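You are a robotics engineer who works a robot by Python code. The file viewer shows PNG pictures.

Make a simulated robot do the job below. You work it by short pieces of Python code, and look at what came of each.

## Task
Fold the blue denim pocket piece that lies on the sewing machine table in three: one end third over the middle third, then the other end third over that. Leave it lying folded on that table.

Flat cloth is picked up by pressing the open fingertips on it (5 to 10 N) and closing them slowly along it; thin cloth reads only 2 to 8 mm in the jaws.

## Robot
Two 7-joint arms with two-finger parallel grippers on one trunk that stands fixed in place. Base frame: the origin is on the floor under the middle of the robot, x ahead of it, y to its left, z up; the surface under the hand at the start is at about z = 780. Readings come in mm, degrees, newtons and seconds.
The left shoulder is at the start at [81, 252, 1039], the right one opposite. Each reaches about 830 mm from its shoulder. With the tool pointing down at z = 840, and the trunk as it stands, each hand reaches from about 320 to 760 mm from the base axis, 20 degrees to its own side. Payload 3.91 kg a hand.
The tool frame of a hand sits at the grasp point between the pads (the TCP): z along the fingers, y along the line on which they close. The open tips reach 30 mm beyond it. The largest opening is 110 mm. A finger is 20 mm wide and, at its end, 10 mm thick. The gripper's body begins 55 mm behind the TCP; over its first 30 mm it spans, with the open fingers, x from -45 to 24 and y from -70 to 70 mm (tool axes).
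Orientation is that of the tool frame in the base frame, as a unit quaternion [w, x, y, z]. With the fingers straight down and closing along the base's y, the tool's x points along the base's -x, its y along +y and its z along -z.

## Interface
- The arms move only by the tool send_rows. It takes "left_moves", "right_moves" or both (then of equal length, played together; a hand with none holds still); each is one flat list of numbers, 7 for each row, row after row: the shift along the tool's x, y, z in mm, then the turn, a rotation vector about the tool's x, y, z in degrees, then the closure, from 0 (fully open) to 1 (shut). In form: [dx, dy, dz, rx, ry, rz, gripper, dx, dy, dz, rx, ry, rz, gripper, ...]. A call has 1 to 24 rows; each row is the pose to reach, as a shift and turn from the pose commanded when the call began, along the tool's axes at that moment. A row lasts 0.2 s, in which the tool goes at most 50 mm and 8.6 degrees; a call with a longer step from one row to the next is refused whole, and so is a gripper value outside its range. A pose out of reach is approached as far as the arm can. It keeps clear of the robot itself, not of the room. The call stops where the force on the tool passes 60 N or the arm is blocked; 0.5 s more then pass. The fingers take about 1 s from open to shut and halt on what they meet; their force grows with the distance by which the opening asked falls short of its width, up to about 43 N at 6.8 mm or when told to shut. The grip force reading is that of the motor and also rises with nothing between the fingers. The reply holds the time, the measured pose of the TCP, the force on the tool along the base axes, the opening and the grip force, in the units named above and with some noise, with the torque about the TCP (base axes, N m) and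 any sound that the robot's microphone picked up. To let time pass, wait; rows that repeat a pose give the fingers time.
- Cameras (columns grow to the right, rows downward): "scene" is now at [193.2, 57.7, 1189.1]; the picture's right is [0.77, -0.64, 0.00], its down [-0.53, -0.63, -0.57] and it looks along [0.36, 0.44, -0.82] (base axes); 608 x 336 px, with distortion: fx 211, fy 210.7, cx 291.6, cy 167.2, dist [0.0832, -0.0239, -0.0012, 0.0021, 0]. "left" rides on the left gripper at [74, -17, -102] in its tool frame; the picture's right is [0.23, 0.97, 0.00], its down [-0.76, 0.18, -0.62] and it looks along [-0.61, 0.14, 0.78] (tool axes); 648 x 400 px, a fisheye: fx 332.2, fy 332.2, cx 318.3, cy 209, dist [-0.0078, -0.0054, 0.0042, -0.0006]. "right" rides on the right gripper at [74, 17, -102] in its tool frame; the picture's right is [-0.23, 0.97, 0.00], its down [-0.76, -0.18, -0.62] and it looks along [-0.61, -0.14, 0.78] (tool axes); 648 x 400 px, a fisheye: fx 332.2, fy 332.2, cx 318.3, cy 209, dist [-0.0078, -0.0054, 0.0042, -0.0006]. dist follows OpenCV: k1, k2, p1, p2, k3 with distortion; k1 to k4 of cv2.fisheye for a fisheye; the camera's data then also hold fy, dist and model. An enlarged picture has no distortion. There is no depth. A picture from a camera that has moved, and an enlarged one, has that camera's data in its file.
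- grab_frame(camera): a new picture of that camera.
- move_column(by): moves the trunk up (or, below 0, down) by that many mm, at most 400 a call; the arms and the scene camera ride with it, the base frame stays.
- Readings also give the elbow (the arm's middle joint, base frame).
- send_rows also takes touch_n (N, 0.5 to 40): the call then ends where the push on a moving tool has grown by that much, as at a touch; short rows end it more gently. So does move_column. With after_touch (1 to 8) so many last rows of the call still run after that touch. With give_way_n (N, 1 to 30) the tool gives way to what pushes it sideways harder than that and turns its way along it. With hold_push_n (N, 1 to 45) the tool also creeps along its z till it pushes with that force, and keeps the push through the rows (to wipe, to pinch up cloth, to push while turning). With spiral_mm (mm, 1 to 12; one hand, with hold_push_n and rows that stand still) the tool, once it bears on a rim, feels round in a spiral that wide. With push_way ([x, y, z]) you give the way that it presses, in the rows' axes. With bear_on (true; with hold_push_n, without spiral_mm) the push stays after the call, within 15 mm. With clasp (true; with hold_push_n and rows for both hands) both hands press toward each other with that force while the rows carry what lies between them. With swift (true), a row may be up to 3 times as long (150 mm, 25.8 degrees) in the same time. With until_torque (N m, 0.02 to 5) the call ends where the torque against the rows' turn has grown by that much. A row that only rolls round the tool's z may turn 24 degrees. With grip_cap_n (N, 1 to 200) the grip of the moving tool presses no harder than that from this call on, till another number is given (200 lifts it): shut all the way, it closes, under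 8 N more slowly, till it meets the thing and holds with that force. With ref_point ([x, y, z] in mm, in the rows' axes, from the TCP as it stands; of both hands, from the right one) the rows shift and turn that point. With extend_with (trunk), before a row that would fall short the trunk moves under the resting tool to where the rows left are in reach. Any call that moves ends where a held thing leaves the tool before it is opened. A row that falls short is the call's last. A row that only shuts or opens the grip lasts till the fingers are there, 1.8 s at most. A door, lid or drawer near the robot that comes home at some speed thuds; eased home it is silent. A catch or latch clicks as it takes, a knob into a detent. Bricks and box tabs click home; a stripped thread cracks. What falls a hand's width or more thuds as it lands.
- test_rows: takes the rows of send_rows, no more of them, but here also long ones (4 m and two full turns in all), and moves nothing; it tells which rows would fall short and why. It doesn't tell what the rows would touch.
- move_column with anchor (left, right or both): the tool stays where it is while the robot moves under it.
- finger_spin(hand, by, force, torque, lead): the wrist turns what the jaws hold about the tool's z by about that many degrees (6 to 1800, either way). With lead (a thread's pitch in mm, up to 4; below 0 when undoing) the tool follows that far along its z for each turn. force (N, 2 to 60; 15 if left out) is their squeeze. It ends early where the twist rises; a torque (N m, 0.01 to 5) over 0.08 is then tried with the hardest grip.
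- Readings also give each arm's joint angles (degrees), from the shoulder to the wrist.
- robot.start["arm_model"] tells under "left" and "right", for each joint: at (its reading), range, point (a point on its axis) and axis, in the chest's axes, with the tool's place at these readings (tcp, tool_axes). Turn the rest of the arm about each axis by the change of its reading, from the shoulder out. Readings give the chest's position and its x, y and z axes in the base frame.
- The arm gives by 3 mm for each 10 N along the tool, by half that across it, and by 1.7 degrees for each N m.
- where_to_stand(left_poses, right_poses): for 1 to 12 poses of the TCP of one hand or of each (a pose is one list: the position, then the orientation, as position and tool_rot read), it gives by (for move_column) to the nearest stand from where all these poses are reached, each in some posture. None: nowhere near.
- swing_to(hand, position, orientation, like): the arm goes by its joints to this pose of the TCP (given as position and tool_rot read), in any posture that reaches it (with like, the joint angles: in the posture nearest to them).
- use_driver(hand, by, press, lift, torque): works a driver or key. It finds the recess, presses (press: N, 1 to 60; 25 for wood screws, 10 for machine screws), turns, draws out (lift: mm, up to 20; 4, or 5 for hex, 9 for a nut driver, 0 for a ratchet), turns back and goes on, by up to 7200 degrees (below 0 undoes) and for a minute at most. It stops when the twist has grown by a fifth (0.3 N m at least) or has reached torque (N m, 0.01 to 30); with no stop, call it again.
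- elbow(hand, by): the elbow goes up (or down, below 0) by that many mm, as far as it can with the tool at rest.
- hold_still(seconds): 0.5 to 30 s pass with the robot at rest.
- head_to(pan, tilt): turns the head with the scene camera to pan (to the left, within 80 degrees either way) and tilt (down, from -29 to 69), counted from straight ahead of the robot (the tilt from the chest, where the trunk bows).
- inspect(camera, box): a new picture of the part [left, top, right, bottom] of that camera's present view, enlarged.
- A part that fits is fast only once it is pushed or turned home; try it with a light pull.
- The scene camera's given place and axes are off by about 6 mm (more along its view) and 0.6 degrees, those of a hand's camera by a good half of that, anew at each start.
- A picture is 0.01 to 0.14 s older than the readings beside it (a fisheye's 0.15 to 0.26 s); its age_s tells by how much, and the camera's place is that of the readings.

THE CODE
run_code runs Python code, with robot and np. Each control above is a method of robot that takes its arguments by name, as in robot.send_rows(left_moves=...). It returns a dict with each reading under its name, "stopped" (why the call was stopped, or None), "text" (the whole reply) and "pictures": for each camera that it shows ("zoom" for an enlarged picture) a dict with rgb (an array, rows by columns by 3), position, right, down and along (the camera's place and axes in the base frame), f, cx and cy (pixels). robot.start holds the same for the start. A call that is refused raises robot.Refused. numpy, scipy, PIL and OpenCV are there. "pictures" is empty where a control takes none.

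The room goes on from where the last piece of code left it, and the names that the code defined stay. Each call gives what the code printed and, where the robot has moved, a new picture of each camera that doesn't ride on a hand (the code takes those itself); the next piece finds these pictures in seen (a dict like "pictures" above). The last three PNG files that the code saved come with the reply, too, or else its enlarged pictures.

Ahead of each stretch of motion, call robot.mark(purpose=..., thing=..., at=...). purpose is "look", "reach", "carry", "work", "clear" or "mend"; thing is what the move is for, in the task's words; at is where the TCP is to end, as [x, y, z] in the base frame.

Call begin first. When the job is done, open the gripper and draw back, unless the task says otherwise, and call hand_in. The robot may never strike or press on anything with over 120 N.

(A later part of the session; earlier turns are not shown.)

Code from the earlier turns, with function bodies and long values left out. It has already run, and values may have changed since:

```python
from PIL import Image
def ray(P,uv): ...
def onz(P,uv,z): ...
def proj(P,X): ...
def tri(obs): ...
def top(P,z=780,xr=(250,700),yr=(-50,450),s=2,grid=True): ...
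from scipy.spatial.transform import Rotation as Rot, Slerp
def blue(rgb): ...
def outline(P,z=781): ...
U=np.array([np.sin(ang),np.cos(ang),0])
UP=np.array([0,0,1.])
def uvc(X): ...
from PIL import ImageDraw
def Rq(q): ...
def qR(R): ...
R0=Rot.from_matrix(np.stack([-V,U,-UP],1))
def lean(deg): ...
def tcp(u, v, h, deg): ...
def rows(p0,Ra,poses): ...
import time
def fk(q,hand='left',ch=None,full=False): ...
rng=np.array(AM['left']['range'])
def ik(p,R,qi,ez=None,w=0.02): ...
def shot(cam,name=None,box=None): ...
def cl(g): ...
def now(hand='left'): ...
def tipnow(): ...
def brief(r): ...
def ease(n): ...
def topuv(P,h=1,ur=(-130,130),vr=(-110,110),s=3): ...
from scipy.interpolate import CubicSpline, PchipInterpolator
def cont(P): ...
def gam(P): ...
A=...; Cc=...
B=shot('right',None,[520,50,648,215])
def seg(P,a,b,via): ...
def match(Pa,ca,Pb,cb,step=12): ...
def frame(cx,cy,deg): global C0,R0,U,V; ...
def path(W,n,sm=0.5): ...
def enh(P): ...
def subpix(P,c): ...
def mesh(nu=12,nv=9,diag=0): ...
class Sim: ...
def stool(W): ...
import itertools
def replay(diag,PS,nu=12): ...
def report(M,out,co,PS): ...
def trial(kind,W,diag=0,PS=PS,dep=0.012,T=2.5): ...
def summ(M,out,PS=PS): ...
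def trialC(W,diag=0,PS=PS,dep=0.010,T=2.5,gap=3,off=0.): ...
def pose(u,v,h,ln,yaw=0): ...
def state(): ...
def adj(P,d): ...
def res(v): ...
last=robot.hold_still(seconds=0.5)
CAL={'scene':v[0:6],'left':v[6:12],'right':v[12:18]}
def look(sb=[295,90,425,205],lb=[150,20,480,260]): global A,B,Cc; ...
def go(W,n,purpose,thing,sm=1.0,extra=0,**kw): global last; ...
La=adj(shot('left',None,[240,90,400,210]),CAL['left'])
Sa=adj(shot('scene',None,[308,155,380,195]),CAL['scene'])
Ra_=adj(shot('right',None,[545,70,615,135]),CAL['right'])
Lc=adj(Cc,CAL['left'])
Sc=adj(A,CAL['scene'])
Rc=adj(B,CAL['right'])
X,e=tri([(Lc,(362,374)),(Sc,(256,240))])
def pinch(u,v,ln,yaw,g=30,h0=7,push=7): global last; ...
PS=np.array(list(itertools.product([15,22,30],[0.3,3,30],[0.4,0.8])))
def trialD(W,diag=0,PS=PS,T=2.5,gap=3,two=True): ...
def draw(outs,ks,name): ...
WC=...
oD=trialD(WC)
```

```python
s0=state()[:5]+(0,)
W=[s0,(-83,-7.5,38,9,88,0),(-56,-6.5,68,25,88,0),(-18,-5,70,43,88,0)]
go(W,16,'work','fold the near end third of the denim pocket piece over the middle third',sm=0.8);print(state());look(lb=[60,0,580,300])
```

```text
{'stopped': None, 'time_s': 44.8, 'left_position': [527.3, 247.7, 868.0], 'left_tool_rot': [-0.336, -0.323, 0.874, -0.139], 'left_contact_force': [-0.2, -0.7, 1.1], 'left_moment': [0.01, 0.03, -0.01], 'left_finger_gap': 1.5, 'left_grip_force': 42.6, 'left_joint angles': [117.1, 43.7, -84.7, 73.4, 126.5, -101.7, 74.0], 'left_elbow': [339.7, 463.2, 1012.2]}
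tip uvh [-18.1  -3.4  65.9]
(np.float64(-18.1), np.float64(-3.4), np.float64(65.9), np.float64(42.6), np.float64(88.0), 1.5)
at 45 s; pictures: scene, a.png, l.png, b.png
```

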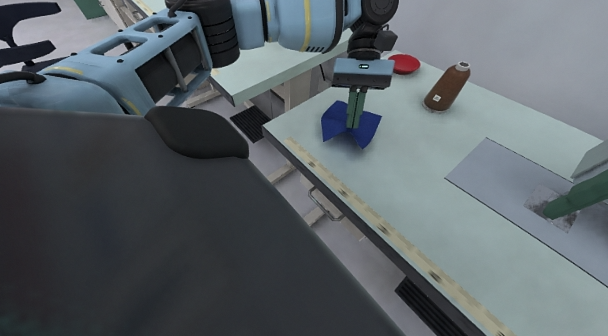

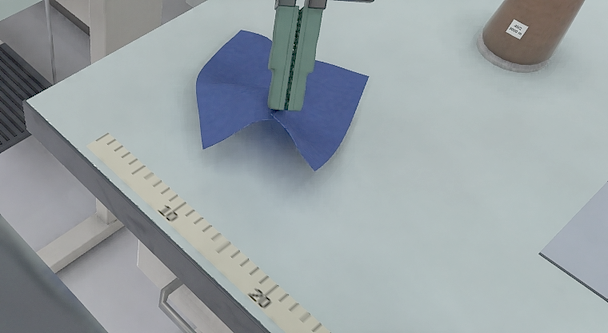

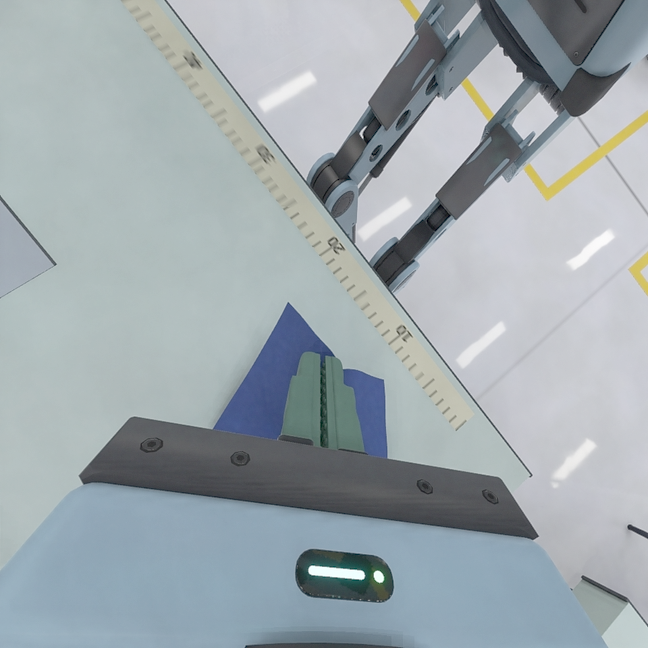

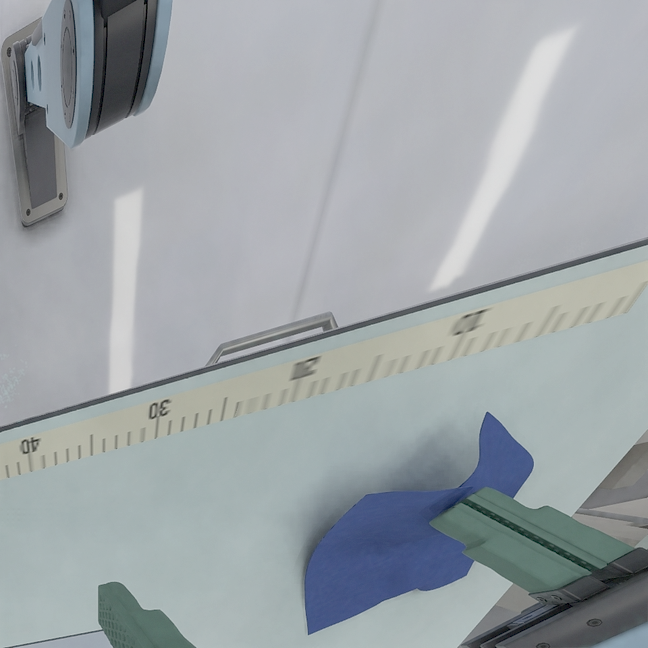

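```python
Lc=adj(Cc,CAL['left']);Sc=adj(A,CAL['scene']);Rc=adj(B,CAL['right'])
for n,o in dict(C=[(Lc,(288,302)),(Sc,(315,171)),(Rc,(366,494))],B=[(Lc,(384,380)),(Sc,(203,149)),(Rc,(487,411))],D=[(Sc,(369,76)),(Rc,(308,634))]).items():
    X,e=tri(o);print(n,uvc(X).round(0),e)
print('A',uvc(onz(Sc,[(240,30)],783)).round(0))
Image.fromarray(enh(shot('scene',None,[312,95,392,155]))).save('a.png');Image.fromarray(enh(shot('right',None,[560,85,640,175]))).save('b.png')
```

```text
C [-61.  26.  48.] [0.7, 0.9, 1.2]
B [-27. -55.  21.] [0.4, 0.8, 1.0]
D [107.  99.  -1.] [1.5, 1.5]
A [[155. -25.   3.]]
at 45 s; pictures: a.png, b.png
```

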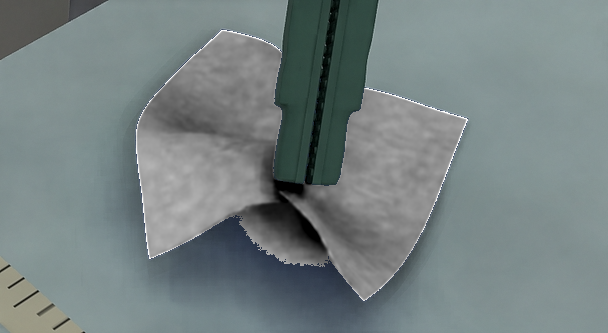

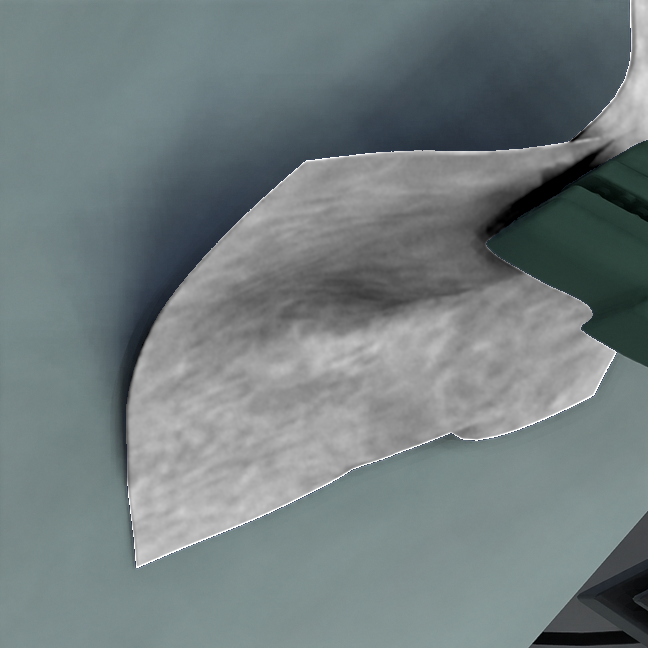

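```python
a0=shot('right',None,[560,85,640,175]);s0_=shot('scene',None,[312,95,392,155])
last=robot.hold_still(seconds=2);print(last['left_mean force'],state())
a1=shot('right',None,[560,85,640,175]);s1_=shot('scene',None,[312,95,392,155])
def ov(a,b): return np.dstack([(blue(a['rgb'])>.35)*255,(blue(b['rgb'])>.35)*255,(blue(b['rgb'])>.35)*255]).astype(np.uint8)
Image.fromarray(ov(a0,a1)).save('a.png');Image.fromarray(ov(s0_,s1_)).save('b.png')
PS=np.array(list(itertools.product([25,32,40,50,65],[0.3,3,30],[0.15,0.3,0.6])))
WC=[(88,0,1,0,90,3),(80,0,36,-9,90,3),(53,0,65,-25,90,3),(15,0,65,-43,90,3)]
M,o=trialD(WC,PS=PS,T=3)
print('obs corners (24,-50,21) (58,31,48) far (-134,+40)')
for k in range(len(PS)):
    f=lambda c:(o['end'][c,:,k]*1e3).round(0).astype(int).tolist();print(PS[k],f(0),f(8),f(103))
```

```text
[0.11, 0.16, -0.04] (np.float64(-18.2), np.float64(-3.3), np.float64(65.6), np.float64(42.6), np.float64(88.0), 1.5)
obs corners (24,-50,21) (58,31,48) far (-134,+40)
[25.    0.3   0.15] [54, -34, 37] [38, 52, 39] [-142, -11, 0]
[25.   0.3  0.3] [54, -49, 57] [20, 73, 72] [-110, 0, 0]
[25.   0.3  0.6] [47, -53, 60] [9, 74, 71] [-102, 0, 0]
[25.    3.    0.15] [53, -46, 48] [34, 58, 44] [-141, -15, 0]
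[25.   3.   0.3] [47, -55, 70] [12, 75, 81] [-104, -2, 0]
[25.   3.   0.6] [46, -55, 71] [13, 75, 80] [-102, 0, 0]
[25.   30.    0.15] [63, -43, 59] [26, 65, 51] [-127, -35, 0]
[25.  30.   0.3] [62, -45, 73] [11, 75, 80] [-98, -7, 0]
[25.  30.   0.6] [61, -46, 72] [13, 75, 79] [-98, -3, 0]
[32.    0.3   0.15] [52, -42, 40] [27, 66, 53] [-146, -14, 0]
[32.   0.3  0.3] [58, -44, 52] [27, 72, 77] [-127, -4, 0]
[32.   0.3  0.6] [46, -55, 62] [11, 75, 85] [-103, 0, 0]
[32.    3.    0.15] [50, -49, 48] [20, 72, 65] [-145, -18, 0]
[32.   3.   0.3] [54, -50, 55] [15, 75, 80] [-132, -12, 0]
[32.   3.   0.6] [43, -57, 75] [9, 75, 86] [-102, 0, 0]
[32.   30.    0.15] [53, -52, 59] [11, 75, 79] [-139, -25, 0]
[32.  30.   0.3] [56, -50, 57] [9, 75, 87] [-132, -17, 0]
[32.  30.   0.6] [42, -59, 80] [7, 75, 87] [-100, -2, 0]
[40.    0.3   0.15] [49, -46, 43] [10, 73, 68] [-149, -20, 0]
[40.   0.3  0.3] [53, -45, 46] [15, 74, 73] [-145, -12, 0]
[40.   0.3  0.6] [47, -55, 64] [9, 73, 95] [-106, 0, 0]
[40.    3.    0.15] [52, -50, 51] [4, 75, 78] [-145, -26, 0]
[40.   3.   0.3] [52, -51, 53] [6, 75, 82] [-141, -18, 0]
[40.   3.   0.6] [43, -58, 74] [6, 74, 92] [-104, -1, 0]
[40.   30.    0.15] [50, -56, 57] [0, 75, 88] [-143, -25, 0]
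[40.  30.   0.3] [23, -74, 74] [10, 75, 87] [-133, -1, 0]
[40.  30.   0.6] [19, -74, 80] [2, 73, 92] [-103, -3, 0]
[50.    0.3   0.15] [22, -72, 63] [16, 74, 74] [-152, -1, 0]
[50.   0.3  0.3] [47, -57, 55] [2, 75, 81] [-149, -14, 0]
[50.   0.3  0.6] [26, -72, 76] [9, 73, 96] [-106, 0, 0]
[50.    3.    0.15] [22, -73, 67] [14, 75, 77] [-152, 0, 0]
[50.   3.   0.3] [23, -73, 67] [15, 75, 79] [-148, 0, 0]
[50.   3.   0.6] [21, -74, 81] [8, 74, 94] [-103, 0, 0]
[50.   30.    0.15] [20, -74, 71] [13, 75, 82] [-150, 0, 0]
[50.  30.   0.3] [21, -74, 72] [13, 75, 83] [-147, 1, 0]
[50.  30.   0.6] [14, -74, 85] [7, 74, 90] [-102, 0, 0]
[65.    0.3   0.15] [18, -73, 67] [10, 75, 81] [-156, 1, 0]
[65.   0.3  0.3] [19, -73, 67] [12, 75, 83] [-154, 1, 0]
[65.   0.3  0.6] [22, -73, 70] [18, 74, 86] [-146, 1, 0]
[65.    3.    0.15] [19, -74, 68] [11, 75, 82] [-156, 2, 0]
[65.   3.   0.3] [20, -74, 68] [11, 75, 83] [-154, 2, 0]
[65.   3.   0.6] [22, -73, 71] [13, 75, 85] [-146, 2, 0]
[65.   30.    0.15] [19, -74, 71] [10, 75, 85] [-155, 1, 0]
[65.  30.   0.3] [19, -74, 71] [10, 75, 85] [-154, 2, 0]
[65.  30.   0.6] [20, -74, 72] [11, 75, 86] [-146, 4, 0]
at 47 s; pictures: scene, a.png, b.png
```

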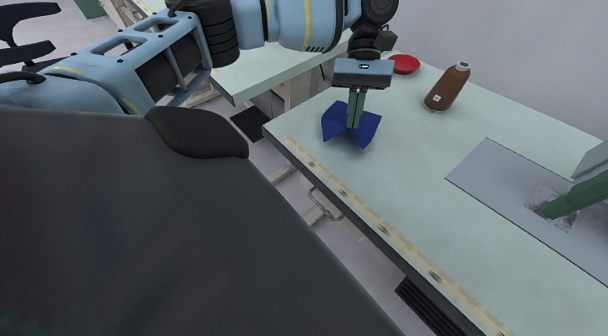

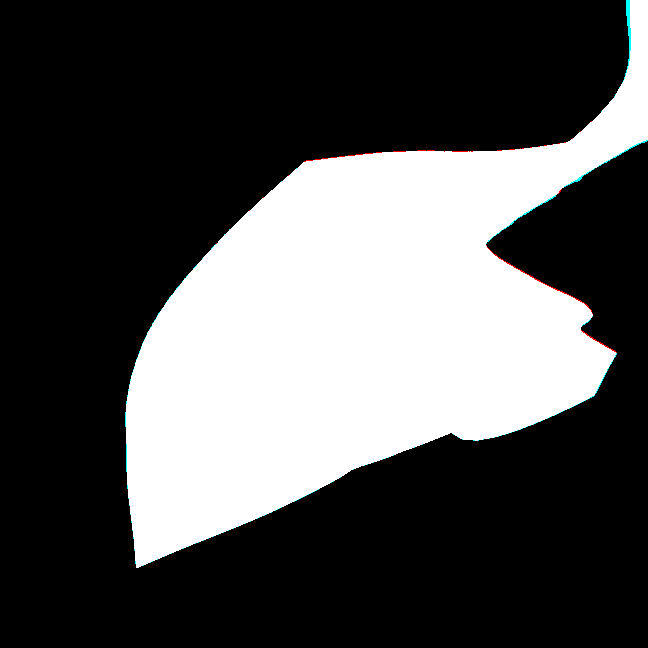

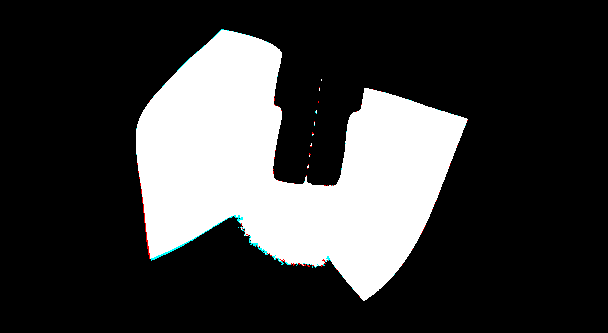

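```python
CH=(np.array(last['chest position']),np.array(last['chest axes']).T);qc=np.array(last['left_joint angles'])
for az in(47.5,30,15,0):
    frame(528,243.6,az)
    for ln,h in((70,100),(90,100),(105,110),(90,62),(75,35),(62,15)):
        best=None
        for ez in(1000,1080,1160):
            q,e,el=ik(*pose(0,0,h,ln,90),qc,ez);P,Mx=fk(q);ea=np.degrees((Rot.from_matrix(Mx).inv()*pose(0,0,h,ln,90)[1]).magnitude())
            mg=np.minimum(q-rng[:,0],rng[:,1]-q).min()
            if best is None or (e+ea-mg*.1)<best[0]:best=(e+ea-mg*.1,q.round(0),round(e,1),round(ea,1),el.round(0))
        print(az,ln,h,best[1:])
    print(robot.test_rows(left_moves=rows(*now(),[(*pose(0,0,h,ln,90),1) for ln,h in((70,100),(90,100),(105,110),(90,62),(75,35),(62,15))]))['text'])
frame(528,243.6,47.5)
```

```text
47.5 70 100 (array([ 126.,   33., -115.,   47.,  164., -115.,   59.]), np.float64(4.8), np.float64(2.0), array([ 374.,  410., 1037.]))
47.5 90 100 (array([ 111.,   38.,  -92.,   50.,  164., -115.,   71.]), np.float64(22.5), np.float64(10.0), array([355., 432., 979.]))
47.5 105 110 (array([  97.,   37.,  -67.,   52.,  164., -115.,   86.]), np.float64(28.8), np.float64(13.8), array([337., 432., 923.]))
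47.5 90 62 (array([ 108.,   36.,  -94.,   46.,  164., -115.,   66.]), np.float64(25.1), np.float64(9.9), array([357., 423., 962.]))
47.5 75 35 (array([ 116.,   30., -113.,   40.,  164., -115.,   54.]), np.float64(10.6), np.float64(3.9), array([377., 396., 989.]))
47.5 62 15 (array([ 118.,   30., -115.,   41.,  156., -110.,   51.]), np.float64(0.0), np.float64(0.0), array([ 380.,  393., 1000.]))
left hand would fall short: row 1, 2, 3, 4, 5, 6 (row 1: joint 5, 6 at its end (1 is at the shoulder); short by 5.0 mm and 3.0 degrees; another posture of the arm reaches the last pose; with extend_with the robot looks for a place from which the rows are in reach)
30 70 100 (array([ 115.,   46.,  -89.,   61.,  155., -101.,   77.]), np.float64(0.0), np.float64(0.0), array([ 330.,  471., 1000.]))
30 90 100 (array([ 104.,   41.,  -79.,   49.,  164., -112.,   77.]), np.float64(1.5), np.float64(1.3), array([338., 446., 952.]))
30 105 110 (array([  92.,   37.,  -59.,   46.,  164., -115.,   86.]), np.float64(3.3), np.float64(2.9), array([330., 430., 906.]))
30 90 62 (array([ 102.,   38.,  -83.,   43.,  164., -113.,   71.]), np.float64(2.0), np.float64(1.4), array([344., 431., 940.]))
30 75 35 (array([ 112.,   41., -103.,   51.,  164., -102.,   64.]), np.float64(1.0), np.float64(0.5), array([344., 448., 981.]))
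30 62 15 (array([ 117.,   44., -105.,   60.,  155.,  -93.,   66.]), np.float64(0.0), np.float64(0.0), array([ 338.,  461., 1000.]))
left hand would fall short: row 3, 4 (row 3: joint 5, 6 at its end (1 is at the shoulder); short by 2.0 mm and 8.0 degrees; another posture of the arm reaches the last pose; with extend_with the robot looks for a place from which the rows are in reach)
15 70 100 (array([112.,  57., -87.,  75., 156., -84.,  84.]), np.float64(0.0), np.float64(0.0), array([ 284.,  514., 1000.]))
15 90 100 (array([ 96.,  52., -71.,  67., 164., -92.,  81.]), np.float64(1.6), np.float64(1.7), array([285., 498., 944.]))
15 105 110 (array([ 83.,  45., -51.,  62., 164., -98.,  85.]), np.float64(3.5), np.float64(3.0), array([284., 471., 892.]))
15 90 62 (array([ 95.,  50., -74.,  63., 164., -93.,  76.]), np.float64(2.1), np.float64(2.0), array([290., 489., 933.]))
15 75 35 (array([109.,  53., -96.,  68., 164., -84.,  71.]), np.float64(0.9), np.float64(0.6), array([297., 499., 980.]))
15 62 15 (array([ 115.,   54., -102.,   74.,  155.,  -77.,   75.]), np.float64(0.0), np.float64(0.0), array([ 296.,  504., 1000.]))
every row is in reach
0 70 100 (array([108.,  66., -84.,  90., 155., -65.,  91.]), np.float64(0.0), np.float64(0.0), array([ 237.,  544., 1000.]))
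0 90 100 (array([ 85.,  62., -62.,  83., 164., -72.,  83.]), np.float64(1.9), np.float64(2.1), array([231., 532., 939.]))
0 105 110 (array([ 71.,  53., -41.,  79., 164., -78.,  84.]), np.float64(3.3), np.float64(3.7), array([228., 506., 881.]))
0 90 62 (array([ 84.,  60., -64.,  80., 164., -73.,  78.]), np.float64(2.5), np.float64(2.4), array([235., 526., 927.]))
0 75 35 (array([104.,  63., -91.,  83., 164., -65.,  76.]), np.float64(1.0), np.float64(0.7), array([248., 534., 979.]))
0 62 15 (array([112.,  63., -99.,  87., 154., -59.,  84.]), np.float64(0.0), np.float64(0.0), array([ 253.,  535., 1000.]))
every row is in reach
at 47 s; pictures: scene
```

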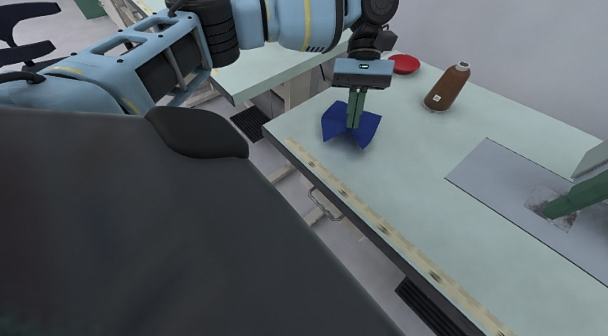

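```python
rs=np.random.RandomState(0);N=96
PS=np.c_[rs.uniform(12,32,N),10**rs.uniform(-1.3,1.7,N),rs.uniform(.08,.45,N)].round(2)
WC=[(88,0,1,0,90,3),(80,0,36,-9,90,3),(53,0,65,-25,90,3),(15,0,65,-43,90,3)]
def prep(PS,diag,mode):
    M=mesh(12,9,diag);s=Sim(M,*PS.T);x0=M['X'];w0=list(WC[0]);tl0=stool(WC)(0)
    tg={4:np.array([0.093,0,0.018]),13:np.array([0.077,0,0.011]),3:np.array([0.099,-.0025,0.0005]),5:np.array([0.099,.0025,0.0005])}
    loc={k:tl0[1].T@(p-tl0[0]) for k,p in tg.items()}
    s.run(0.6,stool([w0[:5]+[30],w0[:5]+[3]]),lambda t,tl:[(k,x0[k]+(p-x0[k])*min(1,t*1.2)**(.5 if k in(4,13) else 1)) for k,p in tg.items()])
    s.pin=s.x.copy();ks={0:[4],1:[4,13],2:[4,13,3,5],3:[4,3,5]}[mode]
    s.h=lambda t,tl:[(k,tl[0]+tl[1]@loc[k]) for k in ks]
    s.run(2.5,stool(WC),s.h);return s
obsP=np.array([[24,-50,21],[58,31,48]]);t0=time.time();FIT={}
for diag,mode in((0,2),(2,2),(0,0),(0,3)):
    s=prep(PS,diag,mode);x=s.x*1e3
    e=[]
    for sg,(a,b) in((1,(0,8)),(-1,(8,0))):
        o=obsP*[1,sg,1];e.append((np.linalg.norm(x[a]-o[0][:,None],axis=0)+np.linalg.norm(x[b]-o[1][:,None],axis=0)+np.hypot(x[103,0]+134,(x[103,1]-sg*40)*.5))/3)
    e=np.min(e,0);FIT[diag,mode]=(s,e);print(diag,mode,time.time()-t0)
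    for k in e.argsort()[:5]: print('  ',PS[k],round(e[k]),[x[c,:,k].round(0).astype(int).tolist() for c in(0,8,103)],[(s.pin[c,:,k]*1e3).round(0).astype(int).tolist() for c in(0,8,36,44)])
```

```text
0 2 15.393404483795166
   [23.36  0.23  0.09] 18 [[56, -35, 41], [40, 29, 25], [-135, -5, 0]] [[103, -59, 0], [101, 59, 0], [34, -75, 0], [32, 74, 0]]
   [26.33  0.43  0.13] 19 [[54, -41, 47], [44, 34, 30], [-135, -4, 0]] [[103, -59, 0], [101, 59, 0], [34, -75, 0], [32, 74, 0]]
   [25.06  0.15  0.13] 19 [[59, -33, 42], [47, 29, 29], [-134, -4, 0]] [[100, -59, 0], [99, 59, 0], [31, -75, 0], [30, 74, 0]]
   [24.92  0.32  0.17] 19 [[58, -38, 47], [47, 31, 30], [-130, -4, 0]] [[101, -59, 0], [99, 59, 0], [32, -75, 0], [31, 75, 0]]
   [31.53  0.05  0.09] 20 [[53, -40, 43], [48, 38, 36], [-140, -6, 0]] [[104, -59, 0], [103, 59, 0], [35, -76, 0], [34, 73, 0]]
2 2 31.63512420654297
   [26.33  0.43  0.13] 23 [[52, -37, 39], [52, 37, 39], [-134, 0, 0]] [[103, -59, 0], [103, 59, 0], [34, -75, 0], [34, 75, 0]]
   [31.53  0.05  0.09] 23 [[50, -39, 38], [50, 39, 38], [-140, 0, 0]] [[104, -59, 0], [104, 59, 0], [35, -74, 0], [35, 74, 0]]
   [31.27  0.28  0.2 ] 23 [[54, -40, 44], [54, 40, 44], [-134, 0, 0]] [[101, -59, 0], [101, 59, 0], [31, -75, 0], [31, 75, 0]]
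   [13.74 17.35  0.25] 23 [[48, -43, 42], [48, 43, 42], [-140, 0, 0]] [[106, -61, 0], [106, 61, 0], [33, -75, 0], [33, 75, 0]]
   [20.29 30.5   0.44] 24 [[56, -39, 44], [63, 34, 50], [-119, 3, 0]] [[105, -61, 0], [105, 61, 0], [32, -74, 0], [32, 74, 0]]
0 0 47.33827829360962
   [30.51 36.16  0.1 ] 16 [[52, -46, 51], [38, 44, 31], [-141, -17, 0]] [[105, -61, 0], [105, 60, 0], [32, -73, 0], [33, 75, 0]]
   [28.76 42.32  0.17] 17 [[53, -46, 53], [42, 42, 32], [-136, -13, 0]] [[106, -62, 0], [105, 61, 0], [33, -73, 0], [33, 76, 0]]
   [26.33  0.43  0.13] 18 [[53, -42, 46], [44, 43, 35], [-137, -6, 0]] [[103, -59, 0], [101, 59, 0], [34, -75, 0], [32, 74, 0]]
   [23.36  0.23  0.09] 19 [[52, -36, 37], [40, 32, 25], [-138, -4, 0]] [[103, -59, 0], [101, 59, 0], [34, -75, 0], [32, 74, 0]]
   [24.92  0.32  0.17] 19 [[58, -39, 47], [49, 39, 35], [-130, -5, 0]] [[101, -59, 0], [99, 59, 0], [32, -75, 0], [31, 75, 0]]
0 3 63.10580658912659
   [13.94 19.91  0.19] 15 [[58, -35, 42], [35, 45, 37], [-132, -4, 0]] [[107, -61, 0], [104, 61, 0], [34, -73, 0], [33, 76, 0]]
   [23.36  0.23  0.09] 18 [[55, -37, 42], [41, 29, 26], [-134, -3, 0]] [[103, -59, 0], [101, 59, 0], [34, -75, 0], [32, 74, 0]]
   [25.06  0.15  0.13] 19 [[58, -34, 43], [48, 30, 30], [-132, -3, 0]] [[100, -59, 0], [99, 59, 0], [31, -75, 0], [30, 74, 0]]
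   [26.33  0.43  0.13] 20 [[53, -43, 48], [45, 35, 32], [-134, -2, 0]] [[103, -59, 0], [101, 59, 0], [34, -75, 0], [32, 74, 0]]
   [24.92  0.32  0.17] 20 [[58, -40, 49], [49, 32, 32], [-127, -3, 0]] [[101, -59, 0], [99, 59, 0], [32, -75, 0], [31, 75, 0]]
at 47 s; pictures: none, as the robot has not moved
```

```python
import copy
ENS={}
for key,(s,e) in FIT.items():
    ks=e.argsort()[:8];t=copy.copy(s);t.x=s.x[:,:,ks].copy();t.v=t.x*0;t.N=len(ks);t.B=s.B[ks];t.mu=s.mu[ks];t.k=s.k[:,ks];t.ps=PS[ks];ENS[key]=t
def cont_trial(key,W,T=4):
    s=copy.copy(ENS[key]);f=stool(W);out={};n=5
    for i in range(n): s.run(T/n,lambda t:f((i+t)/n/(1.1 if i<4 else 1.1)),s.h);out[i]=s.x.copy()
    out['end']=s.x.copy();s.run(1.2);out['rel']=s.x.copy();return s,out
def score(x):
    x=x.reshape(12,9,3)*1e3;o=x[11,4];u=x[7].mean(0)-x[11].mean(0);u[2]=0;u/=np.linalg.norm(u);w=np.array([-u[1],u[0],0])
    return [[int((x[0,j]-o)@u),int((x[0,j]-o)@w),int(x[0,j,2])] for j in(0,4,8)],int(((x-o)@u).max()),int(x[...,2].max()),o[:2].round(0).tolist()
def draw(outs,name,ps):
    im=Image.new('RGB',(1500,260*len(outs)),'white');d=ImageDraw.Draw(im)
    for r,(o,k) in enumerate(outs):
        for c,n in enumerate([0,1,2,3,'end','rel']):
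            x=o[n][:,:,k].reshape(12,9,3)*1e3;x[...,0]+=30
            for j,col in((0,'red'),(8,'green'),(4,'blue')): d.line([(c*250+125-p[0],r*260+140-p[2]) for p in x[:,j]],col)
            for j in range(9): d.line([(c*250+125-p[0],r*260+200-p[1]*.6) for p in x[:,j]],'gray')
        d.text((5,r*260),str(ps[r]),'black')
    im.save(name)
T1=[(15,65,-43),(20,95,-70),(15,112,-98),(-10,100,-100),(-30,65,-90),(-35,35,-73),(-32,12,-58)]
mk=lambda T:[(u,0,h,l,90,3) for u,h,l in T]
O={}
for key in ENS:
    s,o=cont_trial(key,mk(T1));O[key]=o;print(key)
    for k in range(8):print('  ',s.ps[k],score(o['end'][:,:,k])[0],'|',score(o['rel'][:,:,k]))
sel=[((0,2),1),((2,2),3),((2,2),4),((0,0),1),((0,3),0)]
draw([(O[a],k) for a,k in sel],'a.png',[(a,ENS[a].ps[k]) for a,k in sel])
```

```text
(0, 2)
   [23.36  0.23  0.09] [[164, -87, 32], [140, -29, 24], [170, 22, 2]] | ([[202, -78, 0], [199, -3, 0], [197, 71, 0]], 202, 0, [-191.0, 14.0])
   [26.33  0.43  0.13] [[100, -64, 14], [81, -6, 24], [100, 53, 22]] | ([[52, -77, 0], [54, -2, 0], [53, 72, 0]], 127, 0, [-120.0, 3.0])
   [25.06  0.15  0.13] [[100, -109, 14], [98, -46, 24], [149, -9, 4]] | ([[168, -142, 0], [177, -67, 0], [183, 6, 0]], 183, 0, [-154.0, 8.0])
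   [24.92  0.32  0.17] [[66, -61, 16], [52, -1, 24], [71, 55, 17]] | ([[18, -66, 0], [18, 8, 0], [16, 83, 0]], 109, 0, [-90.0, -5.0])
   [31.53  0.05  0.09] [[209, -68, 10], [174, -12, 25], [218, 38, 9]] | ([[191, -84, 0], [199, -9, 0], [203, 65, 0]], 203, 0, [-206.0, -2.0])
   [17.66  0.2   0.1 ] [[57, -72, 11], [61, -14, 24], [64, 31, 0]] | ([[34, -104, 0], [41, -29, 0], [42, 44, 0]], 115, 0, [-101.0, 2.0])
   [31.27  0.28  0.2 ] [[68, -49, 19], [46, 9, 24], [64, 67, 22]] | ([[19, -37, 0], [17, 37, 0], [13, 112, 0]], 104, 0, [-80.0, -20.0])
   [21.23 22.14  0.09] [[40, -64, 37], [20, -13, 24], [2, 33, 35]] | ([[-18, -74, 0], [-18, 0, 0], [-18, 75, 0]], 90, 0, [-58.0, 16.0])
(2, 2)
   [26.33  0.43  0.13] [[96, -57, 28], [85, 0, 24], [96, 57, 28]] | ([[91, -74, 0], [90, 0, 0], [91, 74, 0]], 145, 0, [-128.0, 0.0])
   [31.53  0.05  0.09] [[220, -52, 7], [179, 0, 25], [220, 52, 7]] | ([[197, -74, 0], [200, 0, 0], [197, 74, 0]], 200, 0, [-208.0, 0.0])
   [31.27  0.28  0.2 ] [[98, -57, 30], [72, 0, 24], [98, 57, 30]] | ([[51, -74, 0], [54, 0, 0], [51, 74, 0]], 127, 0, [-103.0, -0.0])
   [13.74 17.35  0.25] [[44, -51, 0], [29, 0, 26], [44, 51, 0]] | ([[43, -40, 0], [63, 0, 2], [43, 40, 0]], 88, 24, [-73.0, -0.0])
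   [20.29 30.5   0.44] [[6, -32, 21], [30, 1, 26], [40, 45, 14]] | ([[-18, -75, 0], [-18, 0, 0], [-18, 74, 0]], 90, 0, [-72.0, 1.0])
   [24.92  0.32  0.17] [[90, -58, 25], [72, 0, 24], [90, 58, 25]] | ([[52, -74, 0], [54, 0, 0], [52, 74, 0]], 127, 0, [-105.0, 0.0])
   [29.4   0.78  0.16] [[90, -57, 35], [71, 0, 24], [90, 57, 35]] | ([[55, -75, 0], [54, 0, 0], [55, 75, 0]], 127, 0, [-110.0, 0.0])
   [25.35  2.95  0.08] [[154, -46, 44], [110, 0, 24], [154, 46, 44]] | ([[90, -74, 0], [90, 0, 0], [90, 74, 0]], 145, 0, [-152.0, -0.0])
(0, 0)
   [30.51 36.16  0.1 ] [[112, -81, 30], [101, -8, 25], [86, 61, 29]] | ([[199, -75, 0], [199, 0, 0], [200, 74, 0]], 200, 0, [-147.0, 10.0])
   [28.76 42.32  0.17] [[152, -65, 6], [135, -8, 24], [163, 42, 2]] | ([[199, -75, 0], [200, 0, 0], [200, 74, 0]], 200, 0, [-188.0, -10.0])
   [26.33  0.43  0.13] [[94, -87, 6], [117, -29, 24], [153, 26, 25]] | ([[182, -113, 0], [190, -38, 0], [144, 11, 0]], 191, 0, [-166.0, 30.0])
   [23.36  0.23  0.09] [[129, -77, 5], [150, -18, 24], [184, 37, 2]] | ([[184, -109, 0], [191, -35, 0], [162, 24, 0]], 193, 0, [-193.0, 34.0])
   [24.92  0.32  0.17] [[87, -62, 0], [82, -4, 24], [84, 54, 18]] | ([[54, -70, 0], [54, 4, 0], [53, 79, 0]], 127, 0, [-125.0, -2.0])
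   [25.06  0.15  0.13] [[85, -88, 3], [112, -34, 24], [164, 6, 8]] | ([[188, -110, 0], [194, -36, 0], [199, 38, 0]], 199, 0, [-170.0, 12.0])
   [17.66  0.2   0.1 ] [[77, -73, 0], [90, -16, 24], [69, 39, 0]] | ([[75, -108, 0], [77, -33, 0], [73, 41, 0]], 130, 0, [-140.0, -2.0])
   [24.35  0.97  0.16] [[71, -69, 28], [72, -9, 24], [89, 57, 32]] | ([[54, -74, 0], [54, 0, 0], [54, 75, 0]], 127, 0, [-115.0, 7.0])
(0, 3)
   [13.94 19.91  0.19] [[53, -75, 7], [22, -20, 24], [54, 31, 0]] | ([[54, -75, 0], [17, -36, 2], [26, 14, 1]], 91, 19, [-65.0, 23.0])
   [23.36  0.23  0.09] [[166, -87, 32], [140, -30, 24], [172, 21, 2]] | ([[202, -78, 0], [199, -3, 0], [197, 71, 0]], 202, 0, [-189.0, 24.0])
   [25.06  0.15  0.13] [[98, -109, 16], [97, -47, 24], [148, -10, 4]] | ([[165, -144, 0], [174, -70, 0], [182, 4, 0]], 182, 0, [-152.0, 17.0])
   [26.33  0.43  0.13] [[100, -66, 15], [81, -8, 24], [99, 51, 21]] | ([[52, -80, 0], [54, -5, 0], [54, 69, 0]], 127, 0, [-120.0, 9.0])
   [24.92  0.32  0.17] [[66, -62, 15], [55, -3, 24], [67, 53, 18]] | ([[18, -68, 0], [17, 6, 0], [14, 81, 0]], 109, 0, [-93.0, -2.0])
   [17.66  0.2   0.1 ] [[58, -72, 12], [62, -15, 24], [64, 30, 0]] | ([[34, -104, 0], [42, -29, 0], [46, 45, 0]], 117, 0, [-103.0, 4.0])
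   [31.53  0.05  0.09] [[200, -17, 10], [150, 19, 24], [181, 84, 27]] | ([[200, -57, 0], [198, 17, 0], [193, 92, 0]], 200, 0, [-181.0, 52.0])
   [31.27  0.28  0.2 ] [[66, -51, 19], [46, 6, 24], [61, 65, 22]] | ([[19, -38, 0], [16, 36, 0], [12, 111, 0]], 104, 0, [-81.0, -16.0])
at 47 s; pictures: a.png
```

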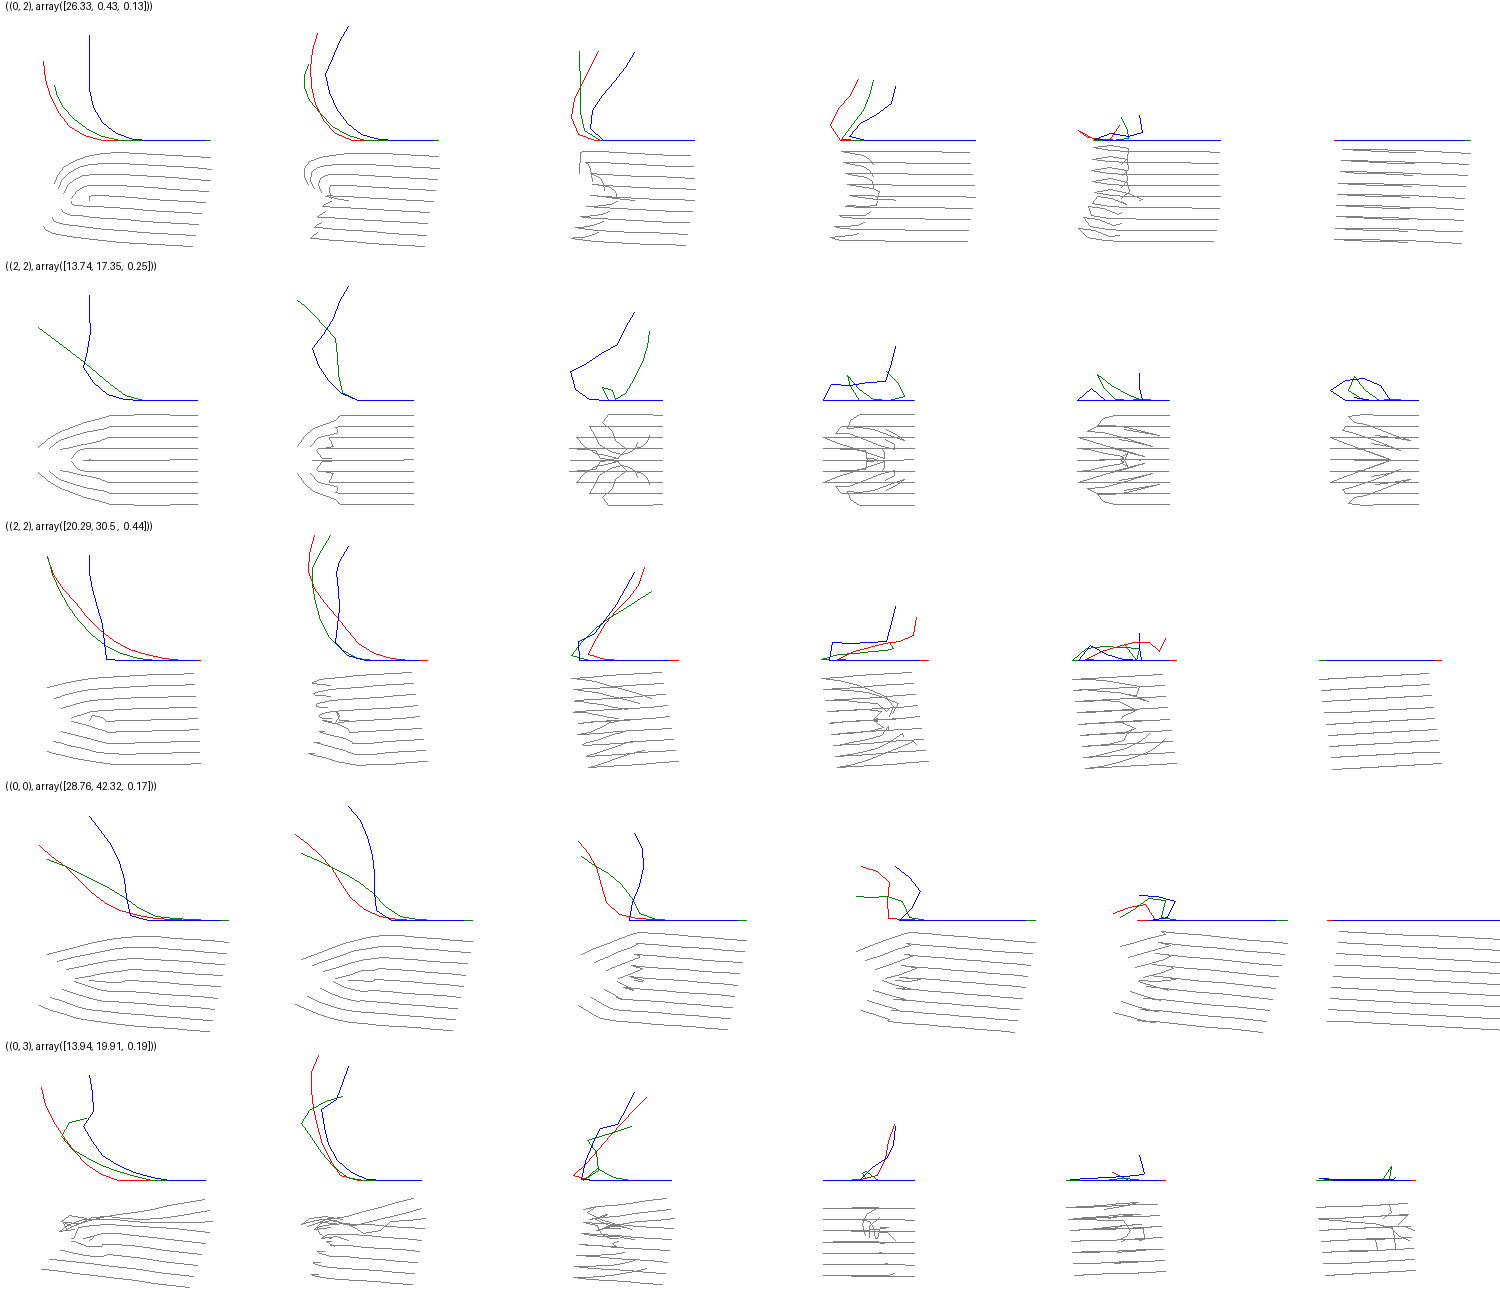

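```python
seq=[(65,2,0),(55,40,-20),(35,85,-60),(20,100,-92),(0,62,-88),(-20,35,-73),(-20,12,-58)]
for fr in[(560,260,25),(560,230,20),(580,260,30),(540,300,20)]:
    frame(*fr);q=qc.copy();q[6]=-80;print(fr)
    for u,h,ln in seq:
        best=None
        for ez in(1050,1120,1180):
            p,R=pose(u,0,h,ln,-90);q2,e,el=ik(p,R,q,ez);P,Mx=fk(q2);ea=np.degrees((Rot.from_matrix(Mx).inv()*R).magnitude());mg=np.minimum(q2-rng[:,0],rng[:,1]-q2).min()
            if best is None or (e+ea-mg*.1)<best[0]:best=(e+ea-mg*.1,q2,round(e,1),round(ea,1),el.round(0))
        q=best[1];print('  ',ln,q.round(0),best[2:])
Lp=lambda n:rows(*now(),[(np.array([500,420,950.]),now()[1],1)]*n)
for fr in[(510,20,0),(510,50,0),(510,80,0),(530,60,15),(530,100,15)]:
    frame(*fr)
    Rp=[(*pose(u,0,h,ln,-90),.7) for u,h,ln in [(88,100,0),(88,40,0),(88,2,0)]+seq[1:]]
    print(fr,robot.test_rows(left_moves=Lp(len(Rp)),right_moves=rows(*now('right'),Rp))['text'][:260])
frame(528,243.6,47.5)
```

```text
(560, 260, 25)
   0 [ 128.   47. -103.   85.   94.  -81.  -78.] (np.float64(0.0), np.float64(0.0), array([ 327.,  477., 1050.]))
   -20 [ 144.   40. -122.   96.   86.  -80.  -61.] (np.float64(0.0), np.float64(0.0), array([ 340.,  446., 1120.]))
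   -60 [ 142.   25. -124.  104.   63. -108.  -39.] (np.float64(0.0), np.float64(0.0), array([ 383.,  368., 1120.]))
   -92 [ 143.    2. -147.   99.   66. -115.  -24.] (np.float64(2.4), np.float64(2.4), array([ 402.,  247., 1128.]))
   -88 [ 139.   -1. -147.   97.   69. -114.  -20.] (np.float64(1.4), np.float64(0.4), array([ 407.,  229., 1104.]))
   -73 [ 142.    0. -143.   99.   74. -104.  -20.] (np.float64(0.0), np.float64(0.0), array([ 404.,  235., 1120.]))
   -58 [ 141.    9. -137.  102.   73.  -97.  -25.] (np.float64(0.0), np.float64(0.0), array([ 402.,  286., 1120.]))
(560, 230, 20)
   0 [ 127.   45. -102.   87.   93.  -81.  -69.] (np.float64(0.0), np.float64(0.0), array([ 334.,  468., 1050.]))
   -20 [ 143.   36. -120.   96.   88.  -82.  -53.] (np.float64(0.0), np.float64(0.0), array([ 353.,  427., 1120.]))
   -60 [ 153.    8. -141.   99.   83.  -94.  -31.] (np.float64(0.0), np.float64(0.0), array([ 382.,  278., 1180.]))
   -92 [ 143.   -4. -147.   92.   74. -115.  -25.] (np.float64(1.8), np.float64(2.9), array([ 401.,  211., 1124.]))
   -88 [ 138.   -7. -147.   89.   77. -115.  -22.] (np.float64(2.0), np.float64(0.6), array([ 404.,  194., 1098.]))
   -73 [ 142.   -8. -146.   91.   85. -102.  -21.] (np.float64(0.0), np.float64(0.0), array([ 398.,  188., 1120.]))
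   -58 [ 141.    2. -137.   94.   82.  -96.  -24.] (np.float64(0.0), np.float64(0.0), array([ 404.,  244., 1120.]))
(580, 260, 30)
   0 [ 127.   43. -103.   77.   95.  -81.  -87.] (np.float64(0.0), np.float64(0.0), array([ 343.,  458., 1050.]))
   -20 [ 144.   38. -122.   91.   87.  -77.  -68.] (np.float64(0.0), np.float64(0.0), array([ 348.,  435., 1120.]))
   -60 [ 142.   25. -125.  103.   59. -104.  -43.] (np.float64(0.0), np.float64(0.0), array([ 382.,  370., 1120.]))
   -92 [ 142.    3. -147.   98.   58. -115.  -27.] (np.float64(0.3), np.float64(0.2), array([ 404.,  255., 1120.]))
   -88 [ 139.    0. -147.   97.   62. -112.  -23.] (np.float64(1.4), np.float64(0.4), array([ 408.,  238., 1104.]))
   -73 [ 142.    2. -144.  100.   69. -102.  -23.] (np.float64(0.0), np.float64(0.0), array([ 404.,  244., 1120.]))
   -58 [ 141.   11. -137.  102.   69.  -94.  -28.] (np.float64(0.0), np.float64(0.0), array([ 402.,  293., 1120.]))
(540, 300, 20)
   0 [ 128.   55. -103.   90.   93.  -81.  -76.] (np.float64(0.0), np.float64(0.0), array([ 295.,  508., 1050.]))
   -20 [ 147.   47. -124.  101.   85.  -81.  -58.] (np.float64(0.0), np.float64(0.0), array([ 314.,  477., 1120.]))
   -60 [ 143.   30. -126.  108.   63. -110.  -36.] (np.float64(0.0), np.float64(0.0), array([ 369.,  399., 1120.]))
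   -92 [ 145.    8. -147.  103.   67. -115.  -22.] (np.float64(5.4), np.float64(5.2), array([ 399.,  282., 1135.]))
   -88 [ 140.    5. -147.  101.   70. -115.  -18.] (np.float64(1.8), np.float64(2.0), array([ 407.,  262., 1109.]))
   -73 [ 142.    6. -144.  103.   75. -106.  -17.] (np.float64(0.0), np.float64(0.0), array([ 404.,  268., 1120.]))
   -58 [ 142.   15. -137.  105.   73.  -98.  -22.] (np.float64(0.0), np.float64(0.0), array([ 397.,  319., 1120.]))
(510, 20, 0) every row is in reach
(510, 50, 0) every row is in reach
(510, 80, 0) right hand would fall short: row 1, 2, 3 (row 1: the arm would meet the robot's body; short by 41.0 mm and 13.0 degrees; another posture of the arm reaches the last pose; with extend_with the robot looks for a place from which the rows are in reach)
(530, 60, 15) right hand would fall short: row 1, 2, 3 (row 1: the arm would meet the robot's body; short by 35.0 mm and 13.0 degrees; another posture of the arm reaches the last pose; with extend_with the robot looks for a place from which the rows are in reach)
(530, 100, 15) right hand would fall short: row 1, 2, 3, 4 (row 1: the arm would meet the robot's body; short by 74.0 mm and 25.0 degrees; another posture of the arm reaches the last pose; with extend_with the robot looks for a place from which the rows are in reach)
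at 47 s; pictures: scene
```

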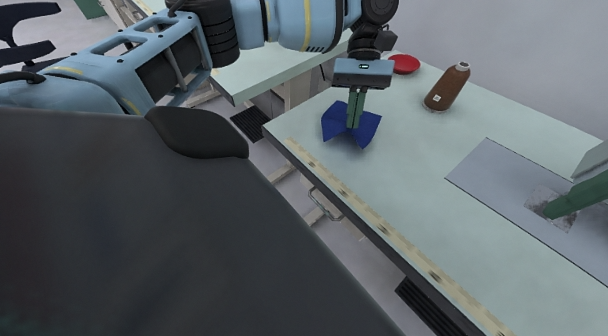

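```python
frame(578,226,26)
def state():
    p,R=now();z=R.as_matrix()[:,2];ln=np.degrees(np.arctan2(-z@U,-z[2]));Rr=Rot.from_rotvec(-np.radians(ln)*np.cross(UP,U))*R*R0.inv()
    return tuple(float(x) for x in tuple(tipnow())+(round(ln,1),round(np.degrees(Rr.as_rotvec()[2]),1),last['left_finger_gap']))
def gop(Ps,n,purpose,thing,sm=0.8,extra=0,run=True,**kw):
    # Ps: list of (tcp,R,gap); smooth path through them from the present pose
    global last
    p0,Ra=now();Ps=[(p0,Ra,Ps[0][2] if len(Ps[0])<4 else Ps[0][3])]+[p[:3] for p in Ps]
    tips=np.array([p+30*R.as_matrix()[:,2] for p,R,g in Ps]);gs=np.array([g for p,R,g in Ps],float)
    rv=np.array([(Ra.inv()*R).as_rotvec() for p,R,g in Ps]);an=[np.degrees((a[1].inv()*b[1]).magnitude()) for a,b in zip(Ps,Ps[1:])]
    d=np.r_[0,np.cumsum(np.sqrt((np.diff(tips,axis=0)**2).sum(1)+(1.5*np.array(an))**2+(.3*np.diff(gs))**2))]
    f=PchipInterpolator(d/d[-1],np.c_[tips,rv,gs]);t=sm*ease(n)+(1-sm)*np.arange(1,n+1)/n;ps=[]
    for w in f(t):
        R=Ra*Rot.from_rotvec(w[3:6]);ps.append((w[:3]-30*R.as_matrix()[:,2],R,cl(w[6])))
    mv=rows(p0,Ra,ps+[ps[-1]]*extra);tx=robot.test_rows(left_moves=mv)['text']
    if 'every row' not in tx or not run: print('NOT RUN',tx);return False
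    robot.mark(purpose=purpose,thing=thing,at=[float(x) for x in Ps[-1][0]])
    last=robot.send_rows(left_moves=mv,**kw);brief(last);return True
print(state())
gop([(*pose(-18,-20,92,66,82),0),(*pose(-20,0,106,96,90),0)],15,'work','fold the near end third of the denim pocket piece over the middle third',extra=1)
print(state());look(lb=[60,0,580,300])
```

```text
(-21.8, -62.4, 65.6, 40.6, 71.5, 1.5)
{'stopped': None, 'time_s': 50.2, 'left_position': [582.4, 236.6, 883.0], 'left_tool_rot': [0.634, 0.354, -0.565, 0.392], 'left_contact_force': [0.2, 0.0, 0.1], 'left_moment': [0.03, -0.01, 0.0], 'left_finger_gap': 1.5, 'left_grip_force': 43.1, 'left_joint angles': [98.5, 28.4, -60.2, 33.7, 156.6, -115.2, 83.2], 'left_elbow': [363.5, 387.2, 924.3]}
tip uvh [-18.4  -0.8 106.3]
(-18.4, -0.8, 106.3, 96.4, 90.4, 1.5)
at 50 s; pictures: scene, a.png, l.png, b.png
```

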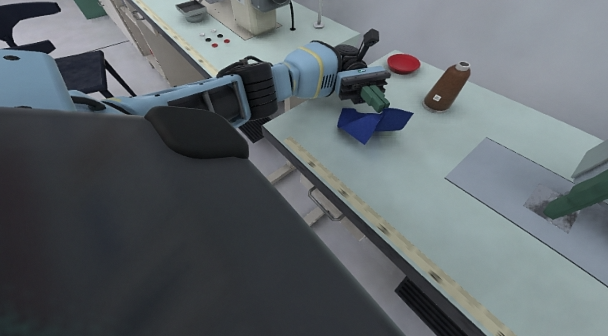

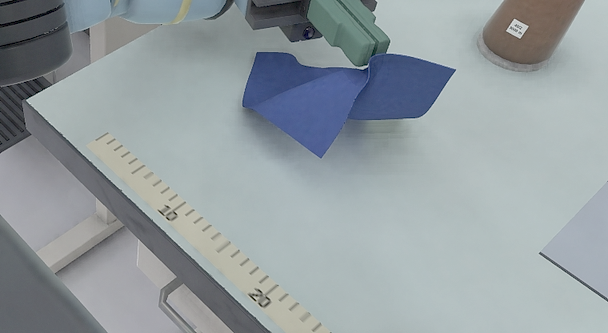

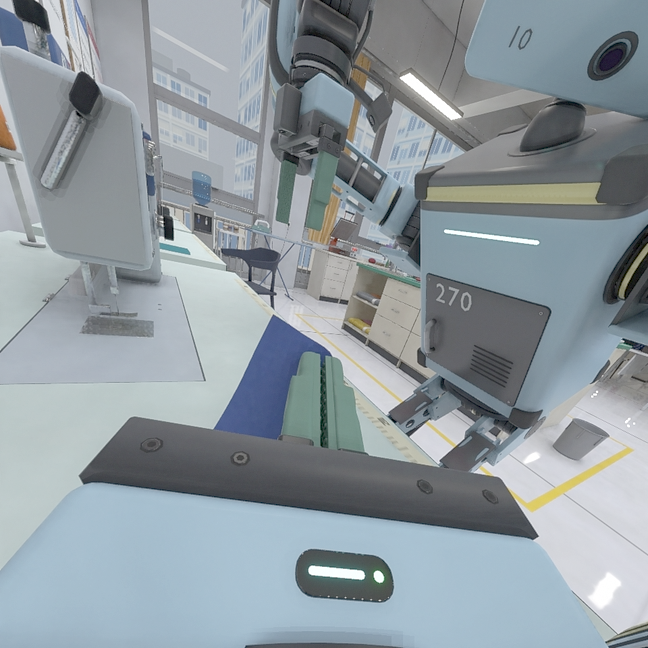

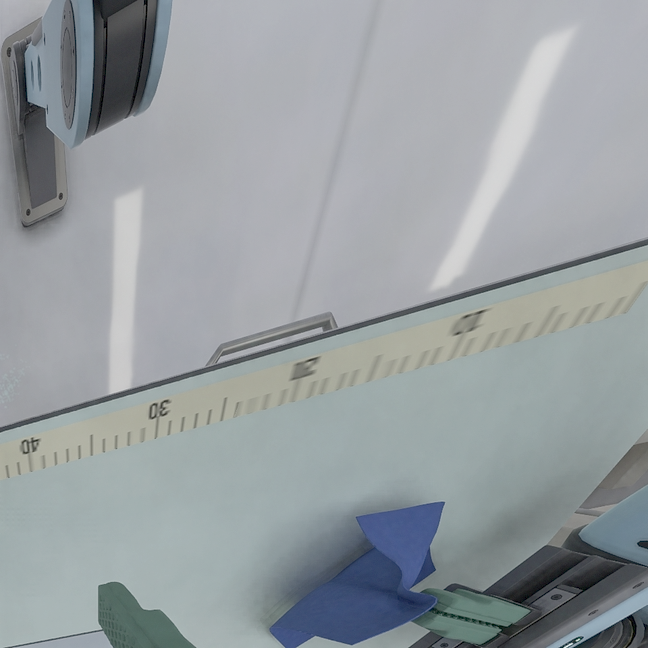

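```python
Sa=adj(shot('scene',None,[328,95,422,155]),CAL['scene']);Ra_=adj(shot('right',None,[565,110,640,200]),CAL['right']);La=adj(shot('left',None,[220,60,400,240]),CAL['left'])
for P,n in((La,'l'),(Sa,'a'),(Ra_,'b')):Image.fromarray(gam(P)).save(n+'.png')
Lc=adj(Cc,CAL['left']);Sc=adj(A,CAL['scene']);Rc=adj(B,CAL['right'])
for n,o in dict(C=[(Lc,(273,315)),(Sc,(456,70))],B=[(Sc,(321,158)),(Rc,(356,516))],k=[(Sc,(243,105)),(Rc,(444,502))]).items():
    X,e=tri(o);print(n,uvc(X).round(0),e)
print('A',uvc(onz(Sc,[(256,52)],783)).round(0))
```

```text
C [-61.  38. 116.] [0.6, 0.6]
B [-56. -36.  40.] [0.1, 0.1]
k [ 33. -61.  16.] [0.4, 0.4]
A [[111. -16.   3.]]
at 50 s; pictures: l.png, a.png, b.png
```

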